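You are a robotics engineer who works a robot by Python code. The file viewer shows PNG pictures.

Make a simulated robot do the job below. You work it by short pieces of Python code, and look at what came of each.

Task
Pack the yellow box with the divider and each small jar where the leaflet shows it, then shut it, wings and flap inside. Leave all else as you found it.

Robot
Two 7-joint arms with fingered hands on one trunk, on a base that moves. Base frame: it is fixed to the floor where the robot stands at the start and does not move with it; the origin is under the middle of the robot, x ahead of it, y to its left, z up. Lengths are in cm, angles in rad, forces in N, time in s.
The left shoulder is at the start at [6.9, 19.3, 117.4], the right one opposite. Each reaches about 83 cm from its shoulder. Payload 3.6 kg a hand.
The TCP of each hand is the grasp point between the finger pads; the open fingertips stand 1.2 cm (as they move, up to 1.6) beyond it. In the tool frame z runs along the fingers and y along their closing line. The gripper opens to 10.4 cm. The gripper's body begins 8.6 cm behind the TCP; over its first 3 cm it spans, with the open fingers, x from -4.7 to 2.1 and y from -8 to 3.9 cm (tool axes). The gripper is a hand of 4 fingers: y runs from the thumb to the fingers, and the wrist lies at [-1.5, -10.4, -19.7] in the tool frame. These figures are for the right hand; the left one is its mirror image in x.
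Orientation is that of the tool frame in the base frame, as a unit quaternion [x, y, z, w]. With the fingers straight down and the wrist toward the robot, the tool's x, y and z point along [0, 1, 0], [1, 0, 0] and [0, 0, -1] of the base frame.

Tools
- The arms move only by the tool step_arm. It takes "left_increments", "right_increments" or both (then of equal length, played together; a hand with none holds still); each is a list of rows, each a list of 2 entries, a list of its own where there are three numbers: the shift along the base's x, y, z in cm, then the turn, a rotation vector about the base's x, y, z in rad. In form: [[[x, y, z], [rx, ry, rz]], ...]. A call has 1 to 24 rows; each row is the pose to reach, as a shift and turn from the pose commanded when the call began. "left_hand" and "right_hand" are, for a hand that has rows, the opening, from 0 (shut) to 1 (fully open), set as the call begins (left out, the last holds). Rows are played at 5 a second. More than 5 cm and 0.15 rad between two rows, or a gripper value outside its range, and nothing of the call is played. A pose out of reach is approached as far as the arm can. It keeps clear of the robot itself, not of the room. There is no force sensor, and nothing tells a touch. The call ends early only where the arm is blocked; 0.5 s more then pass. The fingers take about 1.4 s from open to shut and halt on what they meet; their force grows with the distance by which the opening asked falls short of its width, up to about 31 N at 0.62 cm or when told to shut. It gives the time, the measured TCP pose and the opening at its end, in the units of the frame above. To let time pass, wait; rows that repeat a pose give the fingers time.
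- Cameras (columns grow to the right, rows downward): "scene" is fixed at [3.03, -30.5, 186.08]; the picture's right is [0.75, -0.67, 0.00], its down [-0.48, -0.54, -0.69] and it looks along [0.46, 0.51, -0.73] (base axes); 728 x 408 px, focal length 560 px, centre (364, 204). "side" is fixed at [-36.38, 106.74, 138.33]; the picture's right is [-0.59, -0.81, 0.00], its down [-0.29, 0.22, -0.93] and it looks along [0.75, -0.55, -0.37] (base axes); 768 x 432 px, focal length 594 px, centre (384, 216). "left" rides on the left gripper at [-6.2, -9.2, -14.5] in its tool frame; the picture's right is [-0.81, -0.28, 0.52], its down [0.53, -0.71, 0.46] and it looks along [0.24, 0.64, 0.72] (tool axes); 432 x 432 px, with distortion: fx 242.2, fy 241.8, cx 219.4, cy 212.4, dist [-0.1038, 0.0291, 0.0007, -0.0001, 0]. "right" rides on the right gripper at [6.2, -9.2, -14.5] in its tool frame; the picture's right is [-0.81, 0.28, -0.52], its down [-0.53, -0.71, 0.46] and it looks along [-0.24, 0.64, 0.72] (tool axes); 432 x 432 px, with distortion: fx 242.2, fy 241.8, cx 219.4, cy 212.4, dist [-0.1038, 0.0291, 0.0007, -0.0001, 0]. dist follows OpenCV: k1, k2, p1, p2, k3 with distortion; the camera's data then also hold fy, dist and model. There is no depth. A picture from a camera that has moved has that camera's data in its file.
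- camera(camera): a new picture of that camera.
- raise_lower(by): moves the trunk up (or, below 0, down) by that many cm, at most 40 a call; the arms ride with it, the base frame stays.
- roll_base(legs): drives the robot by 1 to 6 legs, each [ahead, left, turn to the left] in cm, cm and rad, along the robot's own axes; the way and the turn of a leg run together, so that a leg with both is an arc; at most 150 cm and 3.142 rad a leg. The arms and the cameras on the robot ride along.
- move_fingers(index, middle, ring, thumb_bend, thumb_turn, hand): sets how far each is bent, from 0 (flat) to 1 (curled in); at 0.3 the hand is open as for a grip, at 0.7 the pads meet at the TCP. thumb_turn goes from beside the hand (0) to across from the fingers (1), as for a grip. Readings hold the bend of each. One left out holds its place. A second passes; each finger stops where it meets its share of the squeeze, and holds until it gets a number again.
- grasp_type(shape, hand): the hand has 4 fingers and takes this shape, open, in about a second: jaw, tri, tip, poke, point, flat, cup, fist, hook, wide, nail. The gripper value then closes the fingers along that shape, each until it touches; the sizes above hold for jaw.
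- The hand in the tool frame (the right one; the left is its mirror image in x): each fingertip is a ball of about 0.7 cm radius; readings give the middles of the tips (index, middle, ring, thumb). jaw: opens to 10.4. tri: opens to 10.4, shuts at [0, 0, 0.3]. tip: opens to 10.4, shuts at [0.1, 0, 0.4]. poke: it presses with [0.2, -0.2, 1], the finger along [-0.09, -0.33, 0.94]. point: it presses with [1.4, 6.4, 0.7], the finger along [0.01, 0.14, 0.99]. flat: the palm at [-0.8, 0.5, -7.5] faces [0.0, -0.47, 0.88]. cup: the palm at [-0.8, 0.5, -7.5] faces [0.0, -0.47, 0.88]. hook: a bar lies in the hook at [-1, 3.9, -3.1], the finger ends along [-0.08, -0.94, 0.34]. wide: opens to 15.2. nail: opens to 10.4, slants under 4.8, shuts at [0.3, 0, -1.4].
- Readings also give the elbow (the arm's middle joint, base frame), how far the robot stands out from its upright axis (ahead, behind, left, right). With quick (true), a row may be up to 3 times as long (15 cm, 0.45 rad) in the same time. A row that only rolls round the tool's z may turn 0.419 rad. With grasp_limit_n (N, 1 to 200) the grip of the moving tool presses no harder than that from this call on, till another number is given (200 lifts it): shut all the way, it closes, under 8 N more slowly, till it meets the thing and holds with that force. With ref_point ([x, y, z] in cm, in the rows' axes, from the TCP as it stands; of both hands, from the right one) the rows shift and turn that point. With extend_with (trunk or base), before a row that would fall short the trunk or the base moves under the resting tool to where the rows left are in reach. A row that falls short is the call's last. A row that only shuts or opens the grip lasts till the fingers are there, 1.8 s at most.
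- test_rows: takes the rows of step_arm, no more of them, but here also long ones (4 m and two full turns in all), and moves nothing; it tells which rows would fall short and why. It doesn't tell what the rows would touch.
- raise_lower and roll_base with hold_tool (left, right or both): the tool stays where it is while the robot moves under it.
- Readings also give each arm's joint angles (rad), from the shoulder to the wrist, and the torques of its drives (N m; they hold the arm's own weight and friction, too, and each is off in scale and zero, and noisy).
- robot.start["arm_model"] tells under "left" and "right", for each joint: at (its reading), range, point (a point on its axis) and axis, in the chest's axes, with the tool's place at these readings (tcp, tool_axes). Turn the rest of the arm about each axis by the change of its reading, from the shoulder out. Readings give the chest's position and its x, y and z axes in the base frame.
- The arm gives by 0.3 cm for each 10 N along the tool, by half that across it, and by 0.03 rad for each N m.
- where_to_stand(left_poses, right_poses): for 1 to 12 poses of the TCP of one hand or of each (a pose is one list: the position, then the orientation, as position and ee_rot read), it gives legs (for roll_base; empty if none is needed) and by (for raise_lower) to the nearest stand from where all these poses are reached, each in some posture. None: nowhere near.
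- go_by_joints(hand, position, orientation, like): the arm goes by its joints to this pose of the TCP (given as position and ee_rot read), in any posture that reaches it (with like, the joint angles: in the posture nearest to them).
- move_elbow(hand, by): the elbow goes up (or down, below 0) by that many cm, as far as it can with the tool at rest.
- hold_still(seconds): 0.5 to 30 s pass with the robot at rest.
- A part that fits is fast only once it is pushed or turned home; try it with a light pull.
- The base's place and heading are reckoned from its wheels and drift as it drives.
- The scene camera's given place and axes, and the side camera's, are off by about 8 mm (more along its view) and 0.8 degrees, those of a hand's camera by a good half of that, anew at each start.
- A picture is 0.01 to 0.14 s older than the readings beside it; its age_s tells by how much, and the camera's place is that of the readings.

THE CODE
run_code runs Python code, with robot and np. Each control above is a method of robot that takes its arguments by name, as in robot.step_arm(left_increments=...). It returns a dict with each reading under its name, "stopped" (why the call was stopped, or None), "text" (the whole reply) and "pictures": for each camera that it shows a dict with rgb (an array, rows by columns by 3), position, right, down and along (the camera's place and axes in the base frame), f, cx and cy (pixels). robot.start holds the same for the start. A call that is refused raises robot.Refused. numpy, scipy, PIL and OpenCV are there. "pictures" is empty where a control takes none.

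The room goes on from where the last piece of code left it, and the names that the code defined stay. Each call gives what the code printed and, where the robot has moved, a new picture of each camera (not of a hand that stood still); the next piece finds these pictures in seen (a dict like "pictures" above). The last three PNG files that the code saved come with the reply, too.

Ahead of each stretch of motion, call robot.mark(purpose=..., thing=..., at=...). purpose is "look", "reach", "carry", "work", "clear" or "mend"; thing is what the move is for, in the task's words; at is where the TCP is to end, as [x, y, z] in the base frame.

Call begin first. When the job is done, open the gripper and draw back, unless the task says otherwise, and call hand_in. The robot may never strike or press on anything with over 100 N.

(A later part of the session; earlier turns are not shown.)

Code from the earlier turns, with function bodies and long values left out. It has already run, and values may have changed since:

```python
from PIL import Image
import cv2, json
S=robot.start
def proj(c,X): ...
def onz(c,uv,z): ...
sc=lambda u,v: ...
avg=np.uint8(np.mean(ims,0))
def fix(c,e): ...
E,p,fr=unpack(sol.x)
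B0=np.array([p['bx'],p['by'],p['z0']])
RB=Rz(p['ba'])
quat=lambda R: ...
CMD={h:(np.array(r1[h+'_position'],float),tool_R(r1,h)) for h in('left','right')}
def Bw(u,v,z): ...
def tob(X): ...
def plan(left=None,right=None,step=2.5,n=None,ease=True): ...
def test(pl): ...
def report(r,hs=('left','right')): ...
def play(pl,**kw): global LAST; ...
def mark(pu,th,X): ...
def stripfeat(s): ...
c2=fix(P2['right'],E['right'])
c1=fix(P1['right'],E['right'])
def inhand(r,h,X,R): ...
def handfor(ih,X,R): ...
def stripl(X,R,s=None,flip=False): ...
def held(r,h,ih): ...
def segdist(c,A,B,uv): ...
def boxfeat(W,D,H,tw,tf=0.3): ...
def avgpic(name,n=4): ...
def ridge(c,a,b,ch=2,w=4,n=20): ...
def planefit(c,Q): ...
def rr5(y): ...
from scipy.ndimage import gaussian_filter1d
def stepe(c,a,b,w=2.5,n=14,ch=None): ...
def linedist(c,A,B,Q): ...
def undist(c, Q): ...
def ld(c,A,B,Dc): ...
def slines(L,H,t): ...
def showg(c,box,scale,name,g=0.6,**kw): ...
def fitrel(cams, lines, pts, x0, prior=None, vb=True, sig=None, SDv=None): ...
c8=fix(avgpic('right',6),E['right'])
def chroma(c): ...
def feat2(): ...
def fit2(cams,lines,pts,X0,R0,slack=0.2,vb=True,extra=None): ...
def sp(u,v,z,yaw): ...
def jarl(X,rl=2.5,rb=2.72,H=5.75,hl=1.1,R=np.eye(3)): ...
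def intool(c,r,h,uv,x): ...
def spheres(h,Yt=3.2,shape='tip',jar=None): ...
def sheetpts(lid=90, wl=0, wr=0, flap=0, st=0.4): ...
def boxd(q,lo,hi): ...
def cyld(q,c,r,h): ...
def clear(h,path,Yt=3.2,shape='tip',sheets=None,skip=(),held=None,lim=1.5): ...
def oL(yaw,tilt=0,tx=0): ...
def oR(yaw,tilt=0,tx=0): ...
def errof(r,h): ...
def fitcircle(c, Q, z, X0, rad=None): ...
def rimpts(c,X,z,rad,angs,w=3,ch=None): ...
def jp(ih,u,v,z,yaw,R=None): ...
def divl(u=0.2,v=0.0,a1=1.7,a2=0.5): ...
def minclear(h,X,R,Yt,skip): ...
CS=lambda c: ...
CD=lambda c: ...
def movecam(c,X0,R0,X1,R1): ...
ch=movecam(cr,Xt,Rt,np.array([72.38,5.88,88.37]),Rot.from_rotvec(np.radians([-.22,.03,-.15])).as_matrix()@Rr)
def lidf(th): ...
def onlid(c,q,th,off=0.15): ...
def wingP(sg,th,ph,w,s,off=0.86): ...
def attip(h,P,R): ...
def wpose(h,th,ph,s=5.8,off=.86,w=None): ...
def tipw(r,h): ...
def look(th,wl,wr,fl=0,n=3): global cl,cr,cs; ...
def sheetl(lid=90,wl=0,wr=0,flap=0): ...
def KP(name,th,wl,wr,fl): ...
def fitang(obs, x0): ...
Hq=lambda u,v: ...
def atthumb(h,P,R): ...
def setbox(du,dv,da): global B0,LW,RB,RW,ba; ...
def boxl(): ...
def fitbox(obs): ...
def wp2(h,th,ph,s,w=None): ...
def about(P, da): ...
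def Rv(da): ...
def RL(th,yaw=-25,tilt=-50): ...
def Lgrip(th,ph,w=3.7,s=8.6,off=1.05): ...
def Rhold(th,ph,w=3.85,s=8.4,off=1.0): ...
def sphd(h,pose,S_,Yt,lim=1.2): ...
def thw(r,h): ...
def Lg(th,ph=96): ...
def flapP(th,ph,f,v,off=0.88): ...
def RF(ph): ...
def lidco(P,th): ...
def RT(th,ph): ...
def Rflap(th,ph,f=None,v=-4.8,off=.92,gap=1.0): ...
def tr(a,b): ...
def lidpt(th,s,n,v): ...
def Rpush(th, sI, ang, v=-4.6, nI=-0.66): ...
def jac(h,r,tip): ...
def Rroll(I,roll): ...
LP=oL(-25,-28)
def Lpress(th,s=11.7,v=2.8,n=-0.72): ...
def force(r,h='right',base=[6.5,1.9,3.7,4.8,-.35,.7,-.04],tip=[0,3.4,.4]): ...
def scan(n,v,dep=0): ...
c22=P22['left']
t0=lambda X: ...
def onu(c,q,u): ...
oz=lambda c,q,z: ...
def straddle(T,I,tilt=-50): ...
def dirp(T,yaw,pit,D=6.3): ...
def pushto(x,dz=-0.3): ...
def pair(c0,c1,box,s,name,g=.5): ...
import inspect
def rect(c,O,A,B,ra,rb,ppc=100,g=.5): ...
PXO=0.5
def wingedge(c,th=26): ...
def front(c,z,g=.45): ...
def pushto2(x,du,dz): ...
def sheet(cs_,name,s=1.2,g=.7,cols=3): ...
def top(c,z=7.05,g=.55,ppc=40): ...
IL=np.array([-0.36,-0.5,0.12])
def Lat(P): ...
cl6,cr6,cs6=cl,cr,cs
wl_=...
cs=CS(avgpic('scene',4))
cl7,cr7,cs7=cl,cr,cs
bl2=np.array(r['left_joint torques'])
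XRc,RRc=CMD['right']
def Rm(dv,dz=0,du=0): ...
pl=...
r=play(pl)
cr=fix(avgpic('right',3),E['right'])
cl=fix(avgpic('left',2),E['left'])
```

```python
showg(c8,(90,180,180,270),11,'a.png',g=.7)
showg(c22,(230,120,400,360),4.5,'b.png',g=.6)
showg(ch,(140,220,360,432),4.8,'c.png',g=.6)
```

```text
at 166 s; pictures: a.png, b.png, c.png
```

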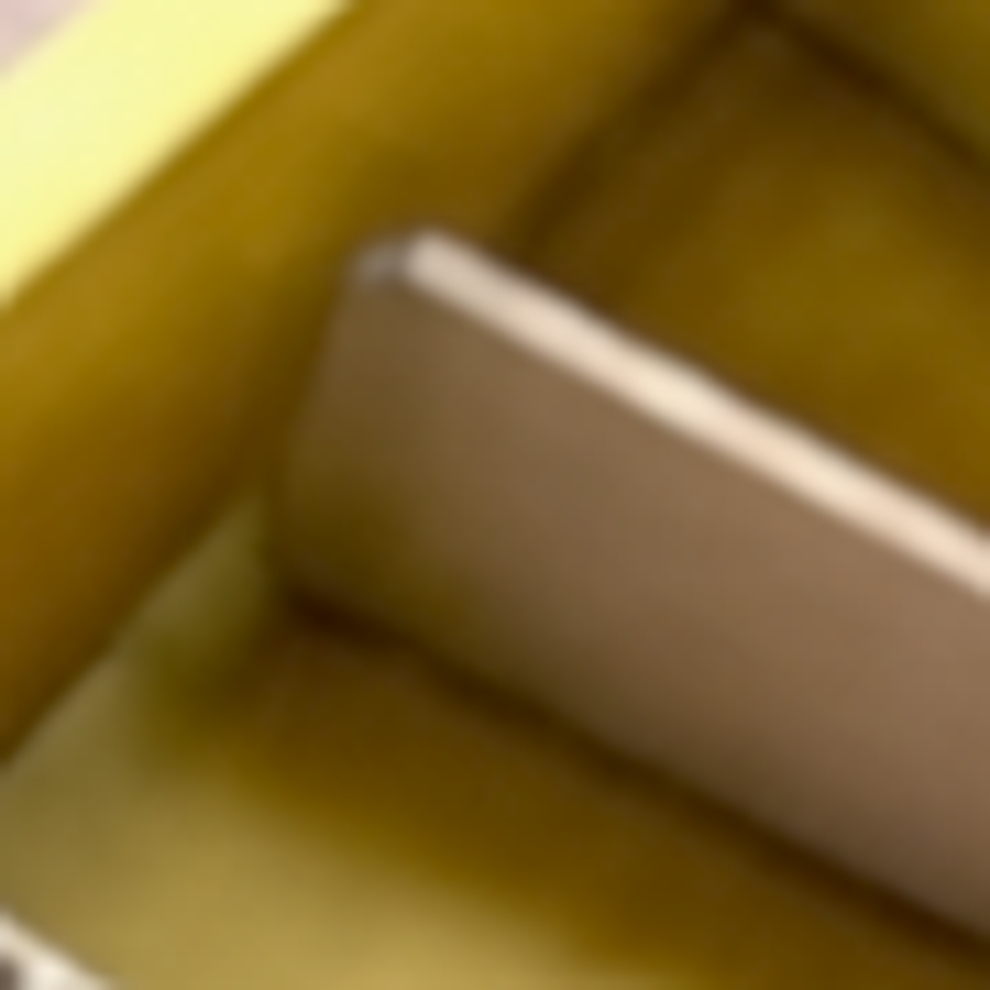

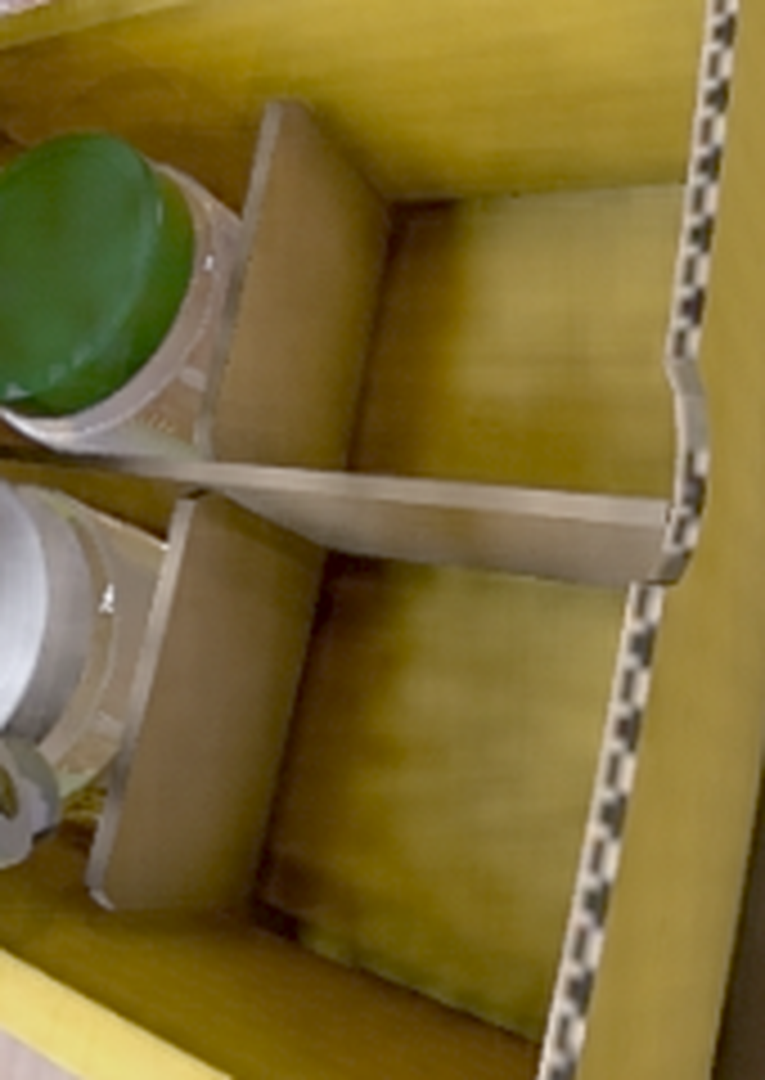

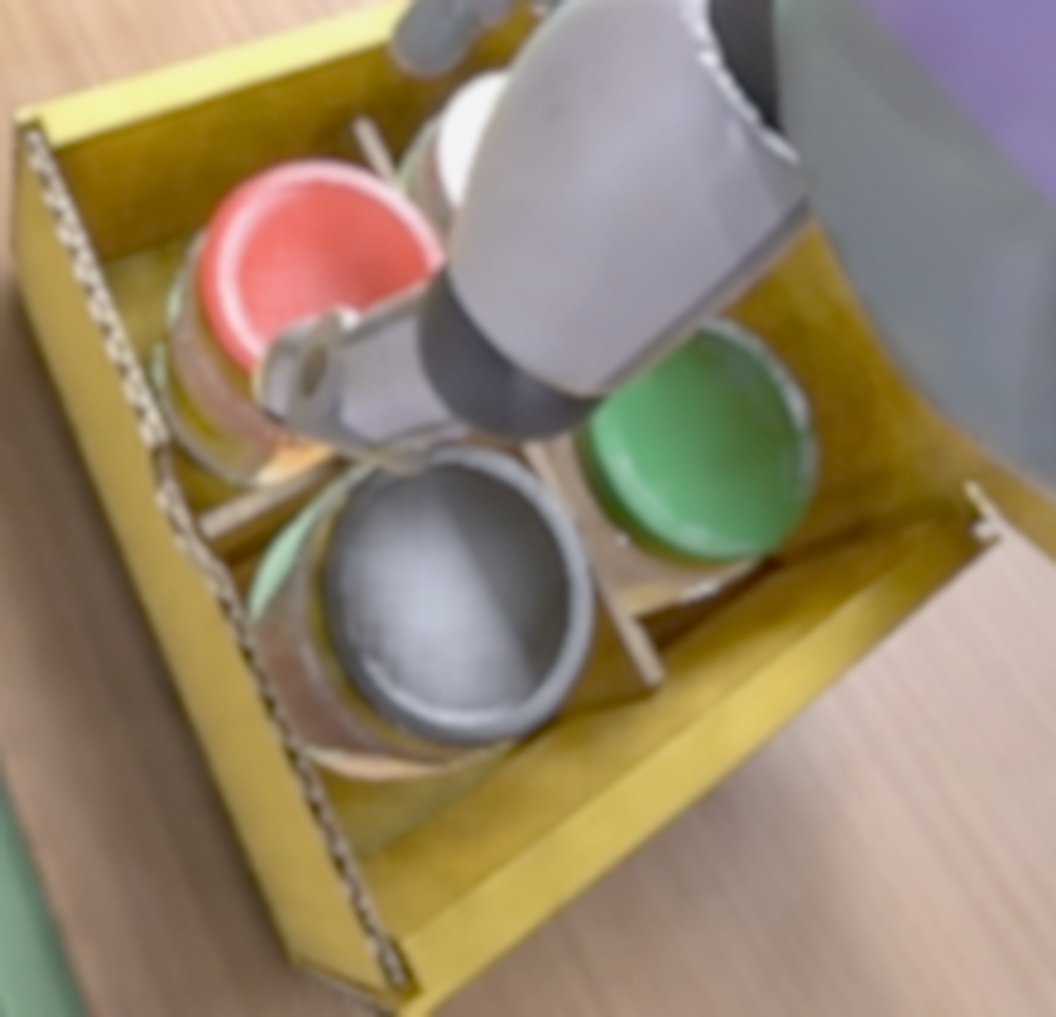

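```python
def P22(x,y,z): return tob(onz(c22,np.array([230+x/4.5,120+y/4.5]),B0[2]+z))
for nm,q in [('R top end',(283,100,4.85)),('R top end back',(265,102,4.85)),('L top end',(103,888,4.85)),('L top end back',(88,884,4.85)),('R cham low',(305,105,4.3)),('L cham low',(112,910,4.3)),('R floor',(388,203,.3)),('L floor',(250,905,.3)),('R wall floor a',(470,198,.3)),('R wall floor b',(685,183,.3)),('L wall floor a',(300,938,.3)),('L wall floor b',(540,1040,.3)),('R wall top in',(0,52,7.05)),('R wall top in2',(150,2,7.05)),('L wall top in',(0,945,7.05)),('L wall top in2',(230,1078,7.05)),('s2 top R',(500,485,4.85)),('s2 top L',(498,510,4.85)),('front in',(600,740,7.05)),('front out',(632,745,7.05))]:
    print(nm,P22(*q))
im=rect(c22,[0,0,4.85],[0,1,0],[1,0,0],(8.5,-8.5),(2,-2),ppc=70,g=.6)
im2=rect(c22,[0,0,7.05],[0,1,0],[1,0,0],(8.5,-8.5),(2,-8),ppc=70,g=.6)
Image.fromarray(np.concatenate([im,im2],0)).save('a.png')
```

```text
R top end [ 0.65 -7.08  4.85]
R top end back [ 1.01 -7.09  4.85]
L top end [-0.21  5.93  4.85]
L top end back [0.07 5.99 4.85]
R cham low [ 0.58 -7.29  4.3 ]
L cham low [-0.09  6.31  4.3 ]
R floor [ 0.92 -7.39  0.3 ]
L floor [-0.12  6.2   0.3 ]
R wall floor a [-0.75 -7.44  0.3 ]
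R wall floor b [-4.44 -7.6   0.3 ]
L wall floor a [-1.18  6.32  0.3 ]
L wall floor b [-5.16  6.11  0.3 ]
R wall top in [ 5.73 -7.51  7.05]
R wall top in2 [ 2.18 -7.89  7.05]
L wall top in [-0.45  6.66  7.05]
L wall top in2 [-4.07  6.5   7.05]
s2 top R [-4.34 -0.99  4.85]
s2 top L [-4.39 -0.66  4.85]
front in [-6.77  1.83  7.05]
front out [-7.05  1.79  7.05]
at 166 s; pictures: a.png
```

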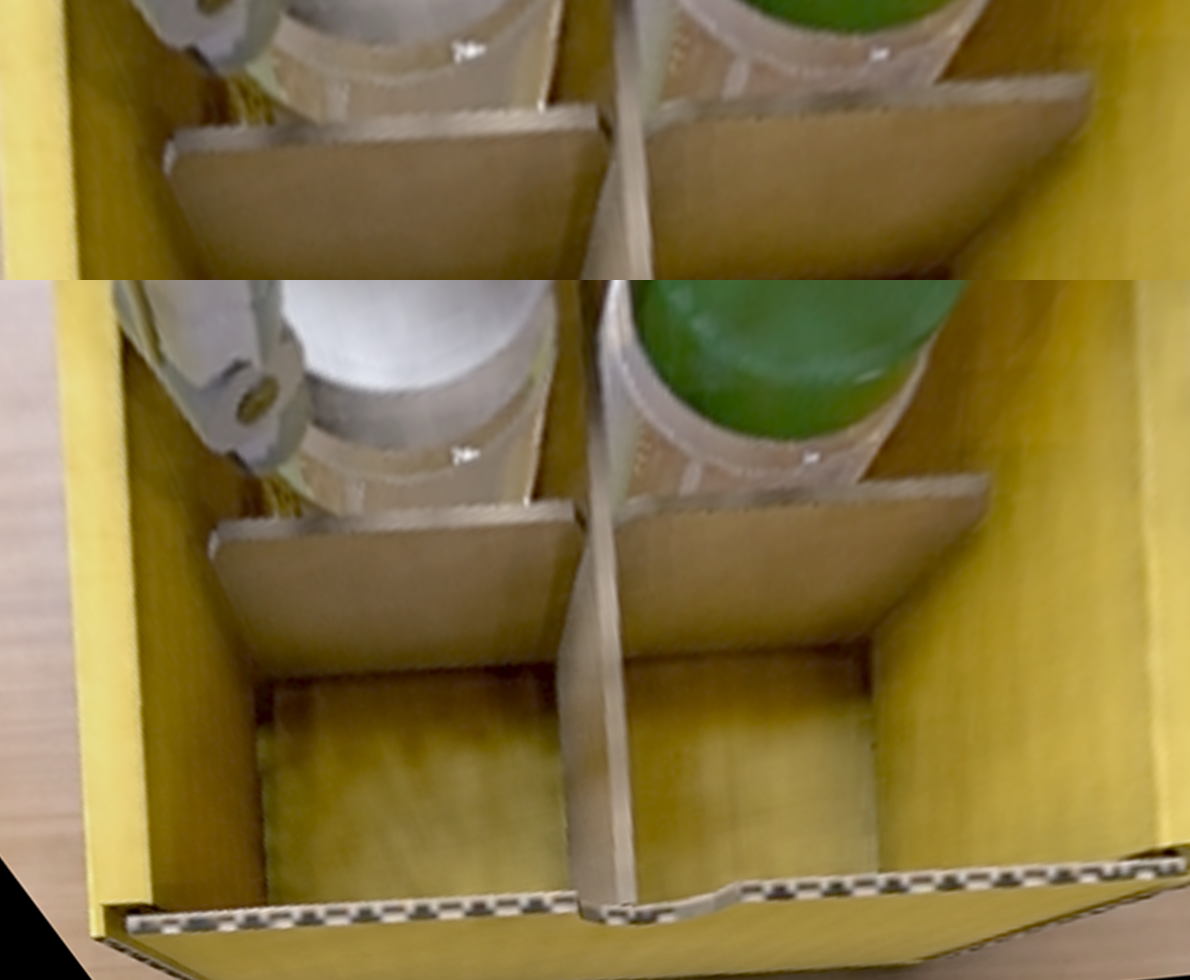

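```python
im2=rect(c22,[0,0,7.05],[0,1,0],[1,0,0],(9,-10),(8.5,-9.5),ppc=64,g=.55)
Image.fromarray(im2).save('a.png')
im3=rect(ch,[0,0,7.05],[0,1,0],[1,0,0],(9,-10),(8.5,-9.5),ppc=64,g=.55)
Image.fromarray(im3).save('b.png')
im3=rect(c8,[0,0,7.05],[0,1,0],[1,0,0],(9,-10),(8.5,-9.5),ppc=64,g=.55)
Image.fromarray(im3).save('c.png')
print(E)
```

```text
{'scene': array([-0.01, -0.01, -0.01,  0.47, -0.26,  1.38]), 'side': array([-0.  ,  0.  ,  0.  , -0.15, -0.41, -0.15]), 'left': array([-0.  , -0.01, -0.  , -0.06,  0.21,  0.39]), 'right': array([-0.01, -0.  ,  0.01, -0.05,  0.09, -1.19])}
at 166 s; pictures: a.png, b.png, c.png
```

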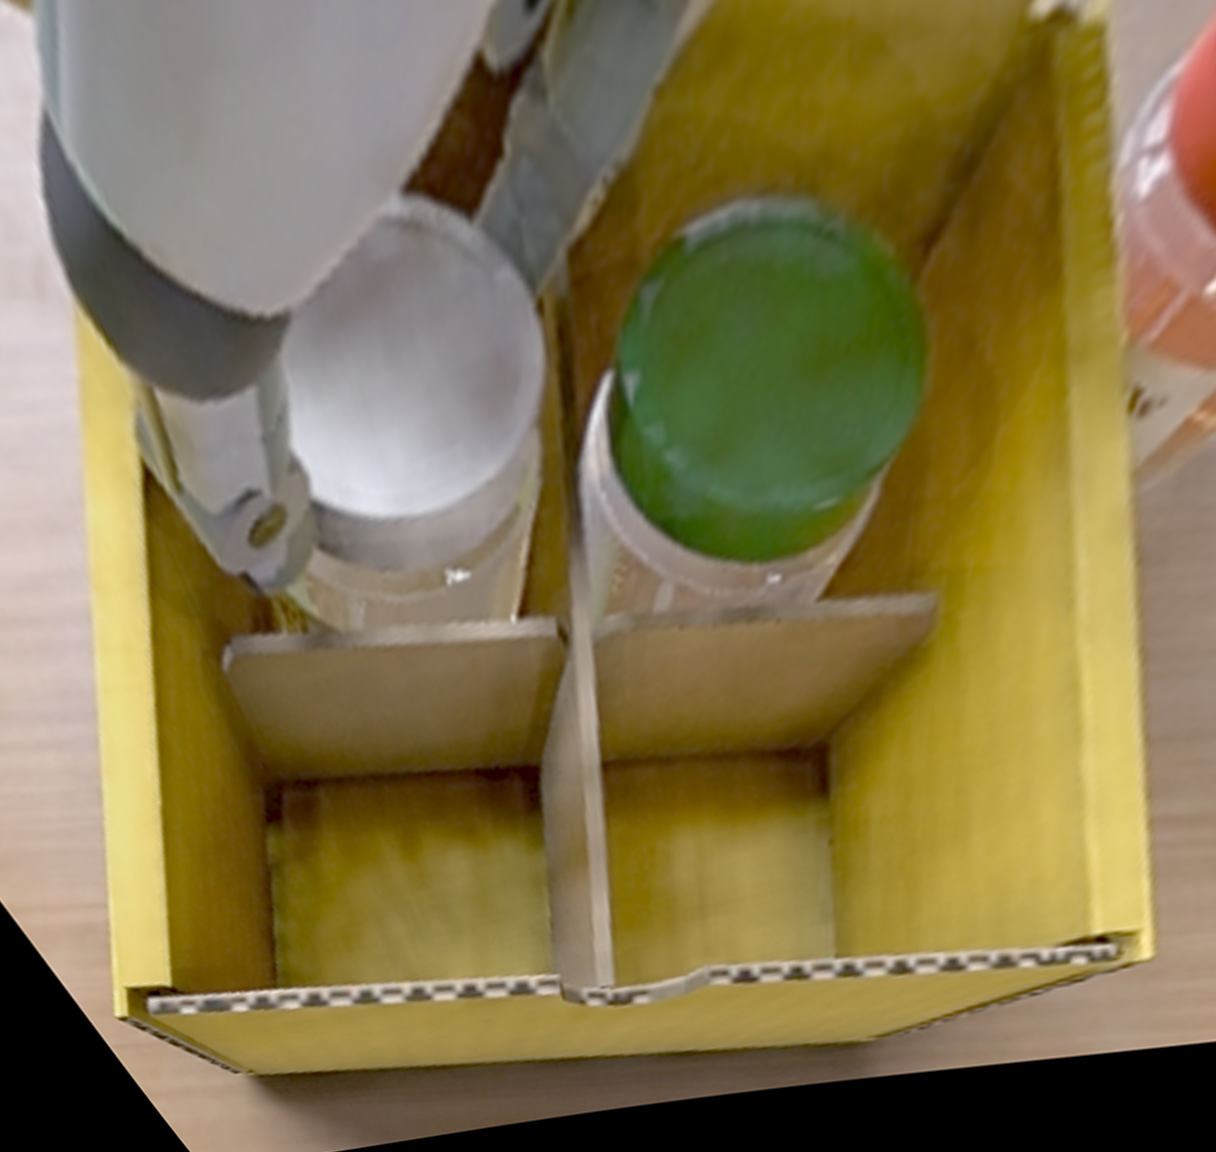

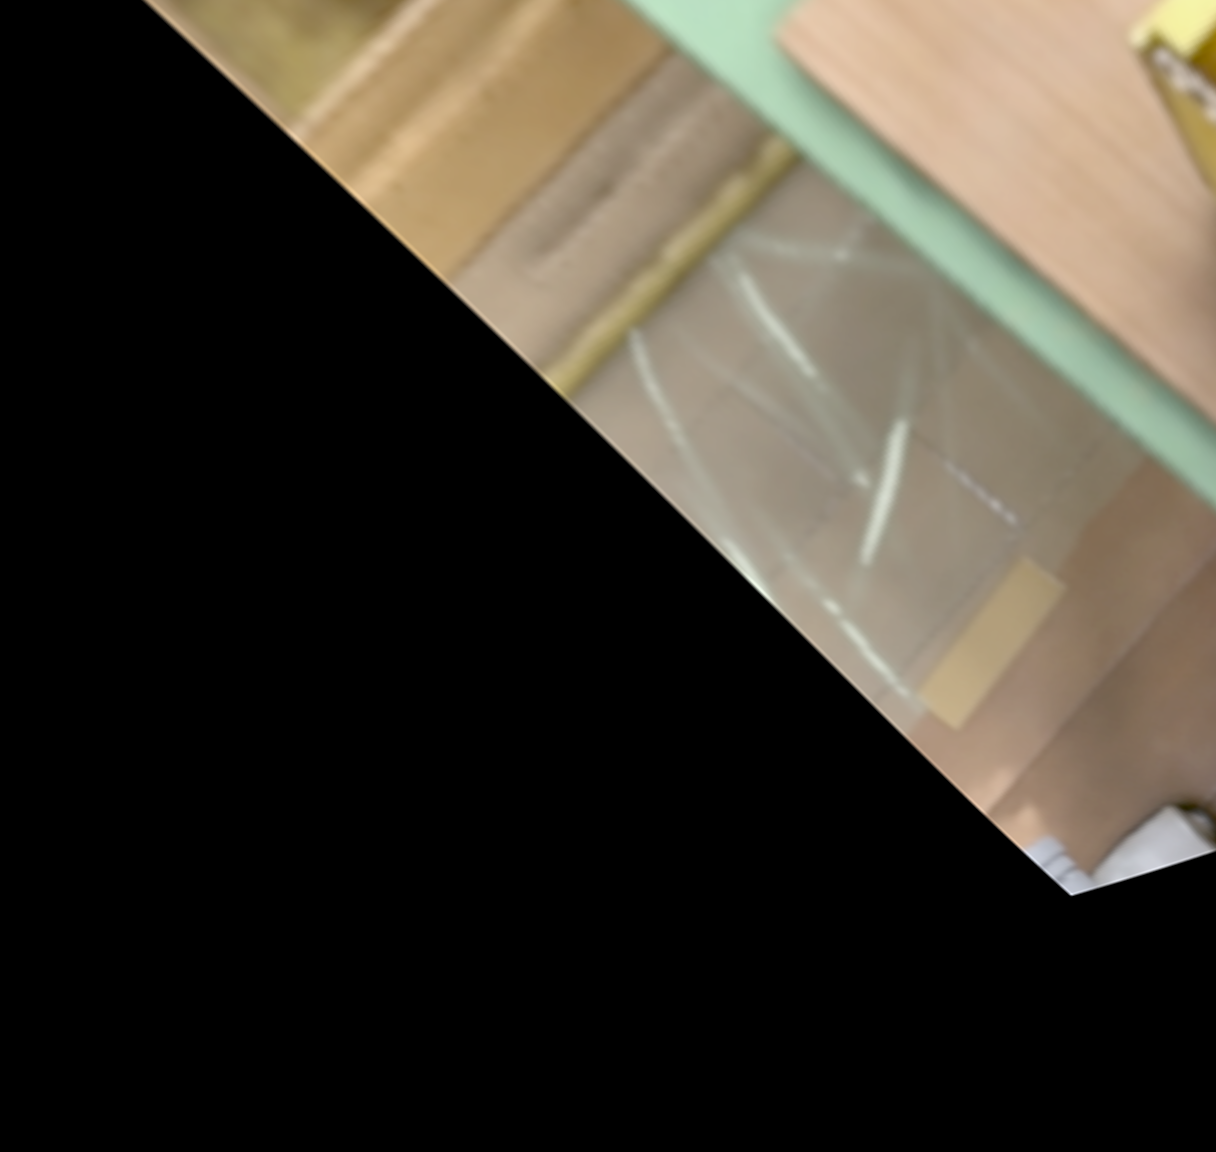

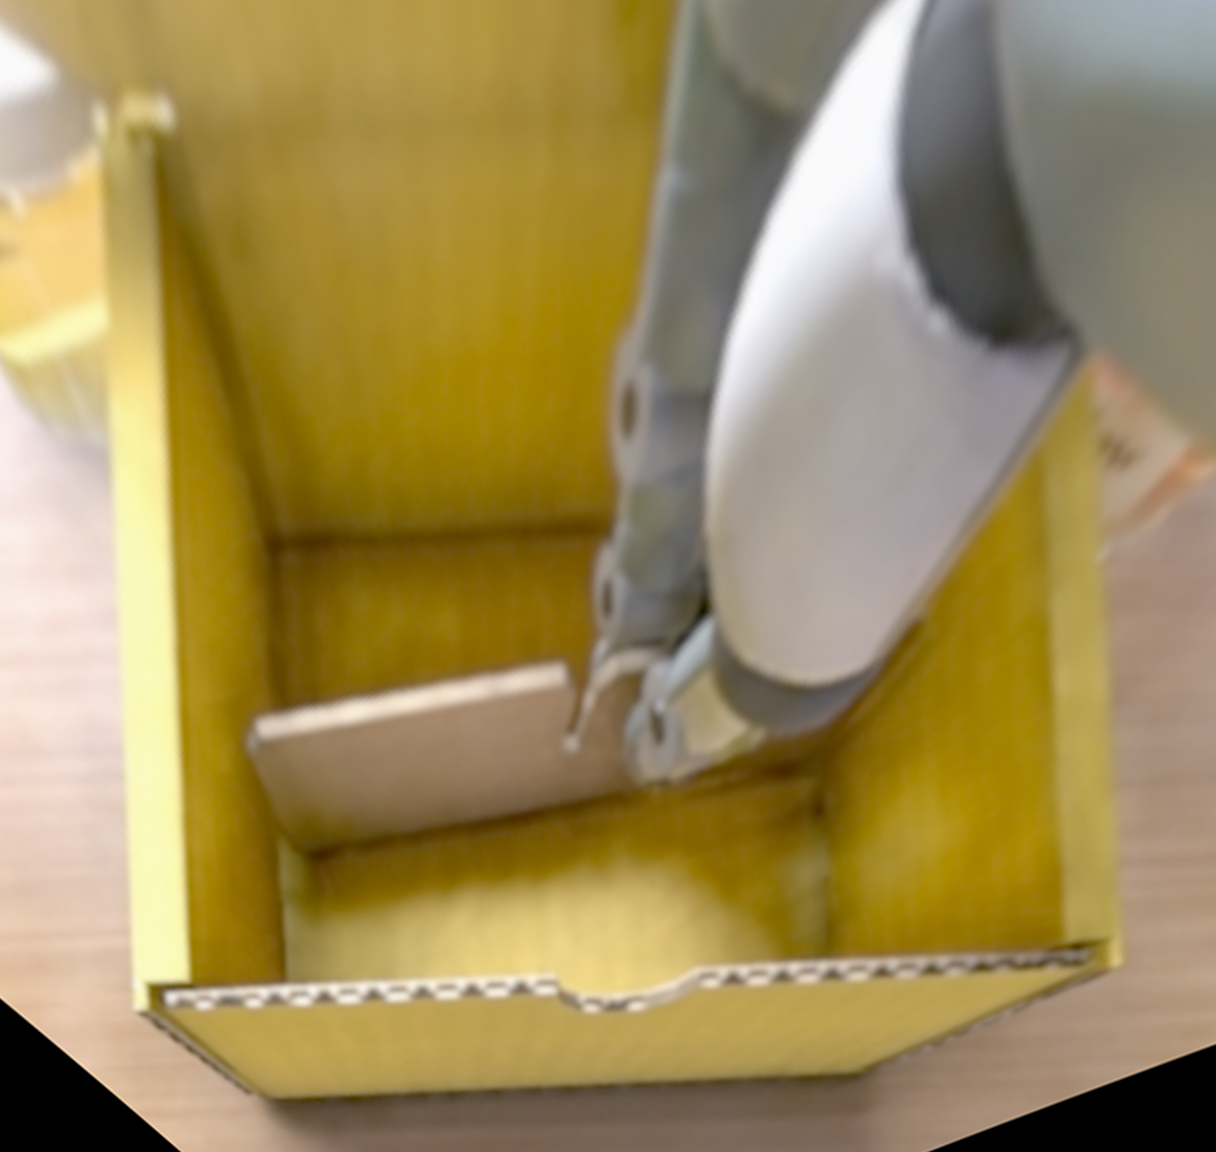

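```python
showg(c1,(130,215,290,360),7,'a.png',g=.8)
showg(c2,(95,145,260,320),6.5,'b.png',g=.8)
s0=robot.start['pictures']
print(s0.keys())
showg(s0['scene'],(440,300,560,400),10,'c.png',g=.8)
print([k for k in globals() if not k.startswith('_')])
```

```text
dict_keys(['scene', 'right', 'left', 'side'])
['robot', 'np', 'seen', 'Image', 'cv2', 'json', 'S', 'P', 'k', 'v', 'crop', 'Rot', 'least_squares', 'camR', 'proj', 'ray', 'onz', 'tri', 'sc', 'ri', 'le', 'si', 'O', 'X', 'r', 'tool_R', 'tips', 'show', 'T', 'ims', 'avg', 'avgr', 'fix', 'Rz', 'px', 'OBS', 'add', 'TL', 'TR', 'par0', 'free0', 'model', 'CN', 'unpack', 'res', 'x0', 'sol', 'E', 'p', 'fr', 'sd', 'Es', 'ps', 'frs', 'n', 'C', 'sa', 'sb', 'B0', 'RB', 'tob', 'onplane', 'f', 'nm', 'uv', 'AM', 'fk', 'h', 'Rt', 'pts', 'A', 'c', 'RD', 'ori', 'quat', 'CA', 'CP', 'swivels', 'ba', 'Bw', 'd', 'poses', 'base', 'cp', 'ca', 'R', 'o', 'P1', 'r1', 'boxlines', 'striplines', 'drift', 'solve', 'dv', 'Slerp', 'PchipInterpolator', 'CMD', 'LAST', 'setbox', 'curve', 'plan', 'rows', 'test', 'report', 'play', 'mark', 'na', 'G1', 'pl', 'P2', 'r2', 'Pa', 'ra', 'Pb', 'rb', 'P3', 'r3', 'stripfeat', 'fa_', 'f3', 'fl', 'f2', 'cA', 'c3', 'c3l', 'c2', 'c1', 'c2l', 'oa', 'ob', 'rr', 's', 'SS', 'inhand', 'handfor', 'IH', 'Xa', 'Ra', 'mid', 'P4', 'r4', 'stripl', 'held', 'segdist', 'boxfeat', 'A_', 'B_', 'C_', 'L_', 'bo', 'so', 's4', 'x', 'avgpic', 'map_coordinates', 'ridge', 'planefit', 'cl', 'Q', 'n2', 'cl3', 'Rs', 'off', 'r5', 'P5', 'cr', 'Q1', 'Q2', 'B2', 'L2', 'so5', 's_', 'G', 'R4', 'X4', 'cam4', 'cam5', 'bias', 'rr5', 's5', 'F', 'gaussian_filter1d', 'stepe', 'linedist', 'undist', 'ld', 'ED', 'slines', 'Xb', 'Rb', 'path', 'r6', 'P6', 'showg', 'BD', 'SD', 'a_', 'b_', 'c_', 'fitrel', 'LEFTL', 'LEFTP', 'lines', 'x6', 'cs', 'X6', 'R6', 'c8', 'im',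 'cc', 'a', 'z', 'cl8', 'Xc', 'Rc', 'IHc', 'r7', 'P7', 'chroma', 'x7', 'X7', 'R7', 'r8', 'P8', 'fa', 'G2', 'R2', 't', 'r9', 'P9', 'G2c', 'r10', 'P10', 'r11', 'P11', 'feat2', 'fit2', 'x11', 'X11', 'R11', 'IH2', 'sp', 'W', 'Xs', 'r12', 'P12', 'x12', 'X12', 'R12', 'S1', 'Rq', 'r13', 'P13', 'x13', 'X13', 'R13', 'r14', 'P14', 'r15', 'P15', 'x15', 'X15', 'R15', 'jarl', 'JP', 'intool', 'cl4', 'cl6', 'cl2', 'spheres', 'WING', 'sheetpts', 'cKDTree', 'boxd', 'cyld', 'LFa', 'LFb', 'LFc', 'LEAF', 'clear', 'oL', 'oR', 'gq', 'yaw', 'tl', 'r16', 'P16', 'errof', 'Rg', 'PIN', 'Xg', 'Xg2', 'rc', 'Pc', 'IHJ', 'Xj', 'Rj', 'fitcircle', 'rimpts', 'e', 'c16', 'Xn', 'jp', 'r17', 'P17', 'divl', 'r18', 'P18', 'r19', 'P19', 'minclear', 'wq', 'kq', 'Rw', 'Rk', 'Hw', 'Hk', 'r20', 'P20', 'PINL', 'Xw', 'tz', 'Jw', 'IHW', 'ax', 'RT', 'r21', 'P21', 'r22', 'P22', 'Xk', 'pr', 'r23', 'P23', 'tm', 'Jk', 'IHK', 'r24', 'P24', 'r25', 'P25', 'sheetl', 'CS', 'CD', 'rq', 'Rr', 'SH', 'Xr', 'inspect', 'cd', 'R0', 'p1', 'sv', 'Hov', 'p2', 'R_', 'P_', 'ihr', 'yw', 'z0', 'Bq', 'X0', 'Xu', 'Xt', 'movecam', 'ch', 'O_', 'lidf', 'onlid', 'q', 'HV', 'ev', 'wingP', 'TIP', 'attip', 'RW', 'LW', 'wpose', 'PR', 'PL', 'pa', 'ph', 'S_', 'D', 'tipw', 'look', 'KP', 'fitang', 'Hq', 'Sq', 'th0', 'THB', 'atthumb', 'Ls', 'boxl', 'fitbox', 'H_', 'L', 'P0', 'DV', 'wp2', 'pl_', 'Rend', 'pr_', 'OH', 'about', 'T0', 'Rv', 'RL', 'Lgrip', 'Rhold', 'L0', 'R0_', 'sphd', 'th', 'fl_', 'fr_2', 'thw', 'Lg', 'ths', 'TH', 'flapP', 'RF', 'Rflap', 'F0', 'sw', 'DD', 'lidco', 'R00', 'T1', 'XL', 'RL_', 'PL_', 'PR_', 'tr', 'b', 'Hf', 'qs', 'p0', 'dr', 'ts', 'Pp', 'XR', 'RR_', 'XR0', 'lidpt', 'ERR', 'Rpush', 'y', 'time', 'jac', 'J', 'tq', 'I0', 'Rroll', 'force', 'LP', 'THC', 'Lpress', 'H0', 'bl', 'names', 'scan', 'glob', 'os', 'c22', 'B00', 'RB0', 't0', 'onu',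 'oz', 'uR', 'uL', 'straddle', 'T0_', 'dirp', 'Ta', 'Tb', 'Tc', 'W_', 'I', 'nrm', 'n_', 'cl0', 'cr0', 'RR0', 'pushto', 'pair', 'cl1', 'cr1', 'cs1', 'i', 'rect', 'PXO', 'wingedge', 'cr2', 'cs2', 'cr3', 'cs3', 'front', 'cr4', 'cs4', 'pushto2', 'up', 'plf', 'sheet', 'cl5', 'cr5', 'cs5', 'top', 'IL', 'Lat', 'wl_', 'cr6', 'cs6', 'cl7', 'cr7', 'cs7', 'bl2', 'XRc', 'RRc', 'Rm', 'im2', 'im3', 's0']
at 166 s; pictures: a.png, b.png, c.png
```

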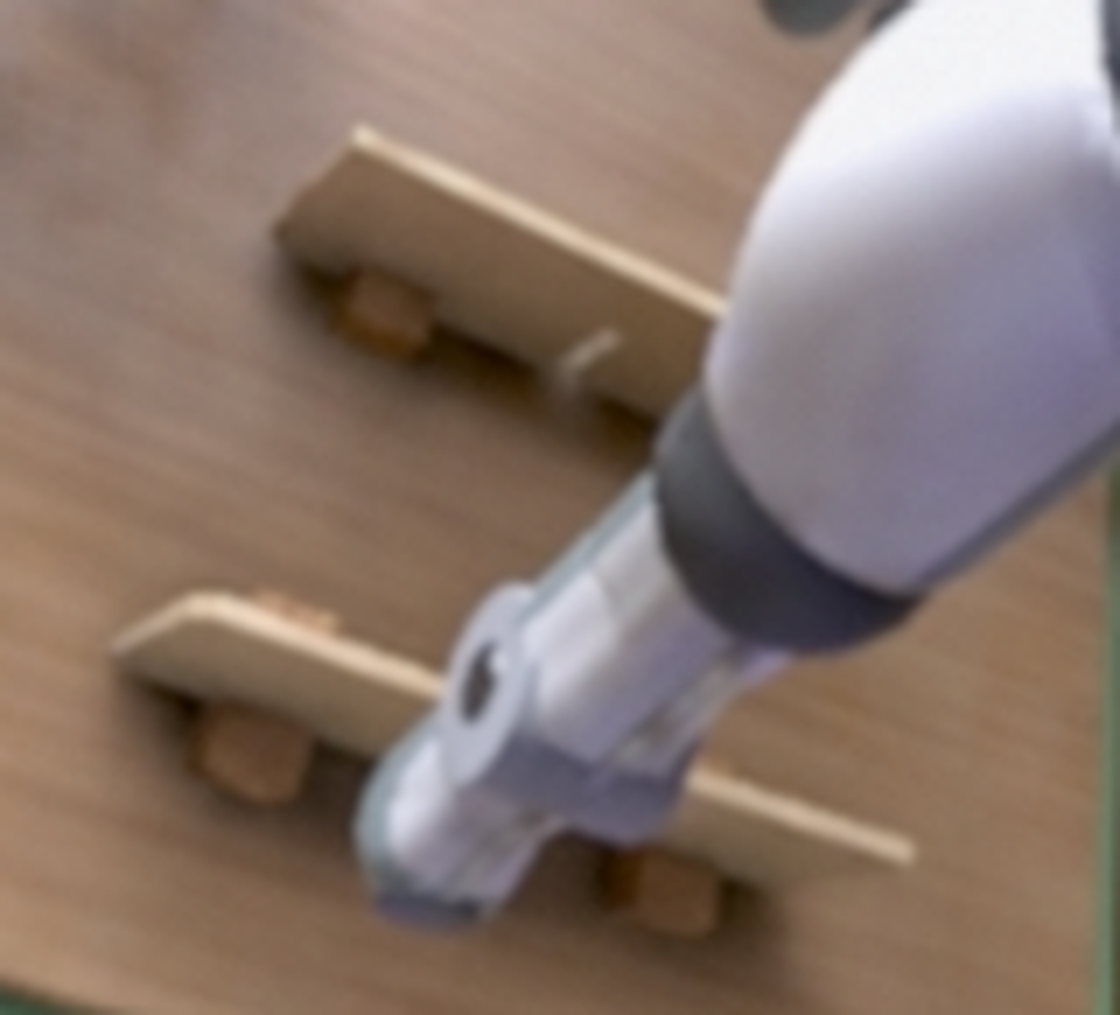

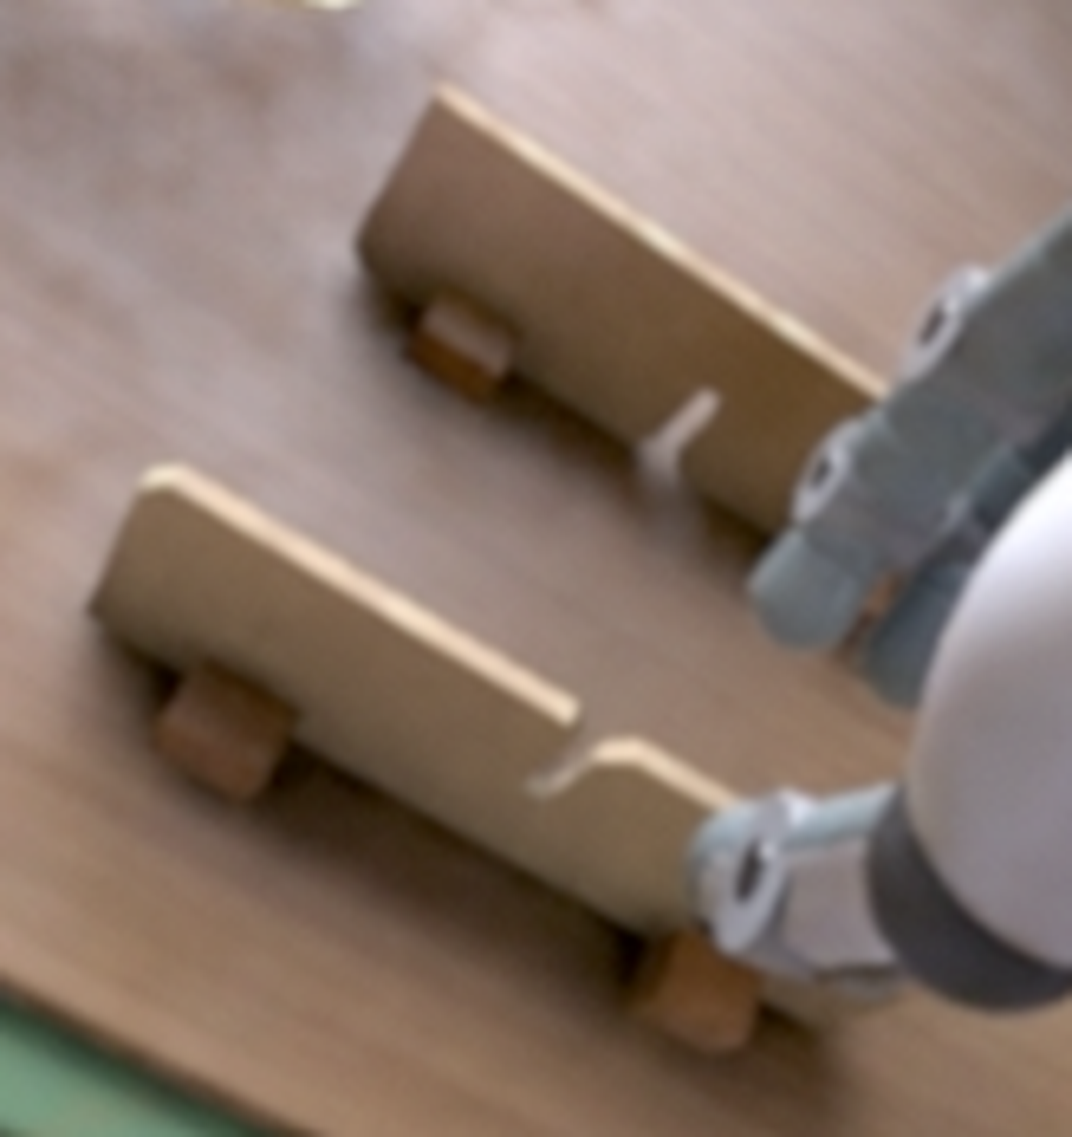

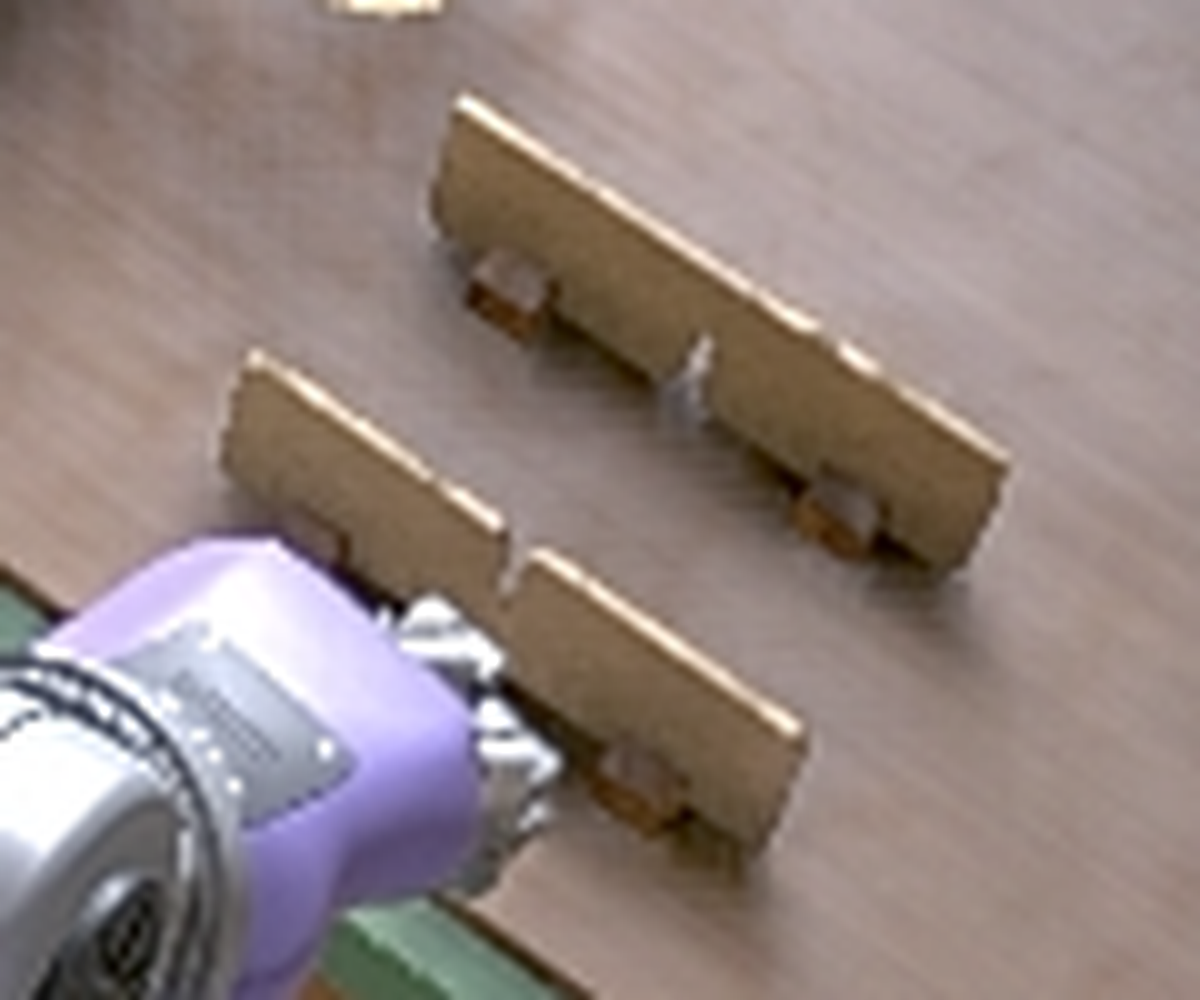

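```python
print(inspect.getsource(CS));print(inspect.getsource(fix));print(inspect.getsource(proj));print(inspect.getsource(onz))
print(type(sc),type(S),type(avg))
c0s=CS(s0['scene'])
def sp0(x,y,z): return onz(c0s,np.array([440+x/10,300+y/10]),B0[2]+z)
A2,B2_=sp0(460,102,4.55),sp0(1008,465,4.55);A1,B1_=sp0(252,358,4.55),sp0(800,730,4.55)
print(np.linalg.norm(A2-B2_),np.linalg.norm(A1-B1_))
def rectw(c,O,A,B,ra,rb,ppc=70,g=.8):
    a=np.arange(ra[0],ra[1],np.sign(ra[1]-ra[0])/ppc);b=np.arange(rb[0],rb[1],np.sign(rb[1]-rb[0])/ppc)
    aa,bb=np.meshgrid(a,b)
    P=np.array(O)+aa[...,None]*np.array(A)+bb[...,None]*np.array(B)
    p=proj(c,P.reshape(-1,3)).reshape(len(b),len(a),2).astype(np.float32)
    return cv2.remap(np.uint8(255*(c['rgb']/255.)**g),p[...,0]-PXO,p[...,1]-PXO,cv2.INTER_CUBIC)
ims=[]
for A,B in((A2,B2_),(A1,B1_)):
    e=(B-A)/np.linalg.norm(B-A)
    im=rectw(c0s,(A+B)/2,e,[0,0,1],(-8,8),(1,-5.5))
    for v in(-6.5,0,6.5): im[::6,int((v+8)*70)]=(255,0,0)
    ims.append(im)
Image.fromarray(np.concatenate(ims,0)).save('a.png')
```

```text
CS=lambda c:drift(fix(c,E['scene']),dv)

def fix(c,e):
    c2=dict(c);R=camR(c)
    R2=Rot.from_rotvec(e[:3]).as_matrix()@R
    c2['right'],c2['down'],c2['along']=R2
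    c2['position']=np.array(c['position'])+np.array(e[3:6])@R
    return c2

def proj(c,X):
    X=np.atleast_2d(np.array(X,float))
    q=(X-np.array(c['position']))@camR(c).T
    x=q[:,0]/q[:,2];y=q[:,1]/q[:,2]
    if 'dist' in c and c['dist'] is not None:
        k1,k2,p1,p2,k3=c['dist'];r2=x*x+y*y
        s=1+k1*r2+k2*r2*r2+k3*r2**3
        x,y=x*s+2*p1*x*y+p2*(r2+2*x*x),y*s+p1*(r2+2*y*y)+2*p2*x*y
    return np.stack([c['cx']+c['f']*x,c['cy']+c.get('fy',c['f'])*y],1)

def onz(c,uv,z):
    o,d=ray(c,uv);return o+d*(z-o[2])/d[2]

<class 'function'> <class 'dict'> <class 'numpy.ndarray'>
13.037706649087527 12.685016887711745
at 166 s; pictures: a.png
```

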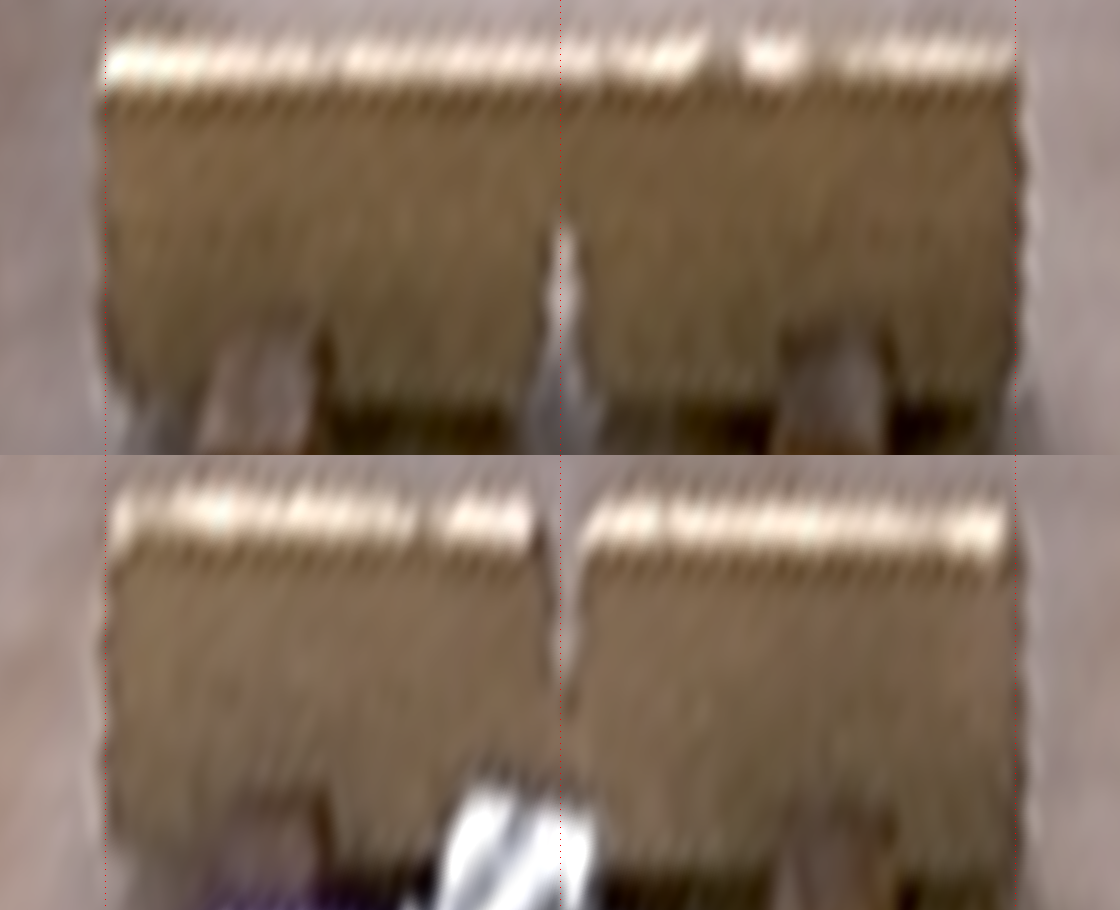

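```python
def edgeprof(c,sg=-1,th=26.3):
    A=np.array(lidpt(th,12.6,0.2,0));B=np.array(lidpt(th,10.45,6.05,0))
    dd=(B-A)/np.linalg.norm(B-A)
    im=rect(c,A,[0,1,0],dd,(sg*5.3,sg*8.3),(-1,8),ppc=110,g=1).astype(float)
    return im
import matplotlib
out=[]
for nm in['cr0','cr1','cr2','cr3','cr4','cr5','cr6','cr7','cr']:
    im=edgeprof(globals()[nm]);row=[]
    for y0,y1 in((170,260),(260,350),(600,680),(680,760)):
        p=im[y0:y1,:,:2].mean((0,2));p=gaussian_filter1d(p,3)
        i=np.argmin(p[90:215])+90
        row.append(5.3+i/110)
    out.append(im[:,60:300]);print(nm,np.round(row,2),'splay',round((row[2]+row[3]-row[0]-row[1])/2,3),tob(globals()[nm]['position']))
Image.fromarray(np.uint8(255*(np.concatenate(out,1)/255)**.5)).resize((1500,690)).save('a.png')
```

```text
Traceback (most recent call last):
  File "code151", line 6, in <module>
    import matplotlib
ModuleNotFoundError: No module named 'matplotlib'
at 166 s; pictures: none, as the robot has not moved
```

```python
out=[]
for nm in['cr0','cr1','cr2','cr3','cr4','cr5','cr6','cr7','cr']:
    im=edgeprof(globals()[nm]);row=[]
    for y0,y1 in((170,260),(260,350),(600,680),(680,760)):
        p=im[y0:y1,:,:2].mean((0,2));p=gaussian_filter1d(p,3)
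        i=np.argmin(p[90:215])+90
        row.append(5.3+i/110)
    out.append(im[:,60:300]);print(nm,np.round(row,2),'splay',round((row[2]+row[3]-row[0]-row[1])/2,3),tob(globals()[nm]['position']))
Image.fromarray(np.uint8(255*(np.concatenate(out,1)/255)**.5)).resize((1500,690)).save('a.png')
```

```text
cr0 [6.8  6.83 6.95 6.94] splay 0.132 [-14.04  -7.87  25.55]
cr1 [6.82 6.84 6.94 6.93] splay 0.105 [-13.9   -7.58  25.1 ]
cr2 [6.85 6.88 6.96 6.95] splay 0.095 [-14.02  -7.45  25.06]
cr3 [6.87 6.89 6.99 6.64] splay -0.068 [-14.01  -7.38  25.2 ]
cr4 [6.75 6.78 6.86 6.51] splay -0.082 [-13.94  -7.17  25.15]
cr5 [6.75 6.79 6.88 6.9 ] splay 0.118 [-15.28  -7.17  24.89]
cr6 [6.55 6.57 6.67 6.69] splay 0.123 [-15.24  -7.03  24.76]
cr7 [6.48 6.51 6.64 6.62] splay 0.132 [-15.25  -7.    24.75]
cr [6.5  6.54 6.64 6.66] splay 0.132 [-15.27  -6.82  24.84]
at 166 s; pictures: a.png
```

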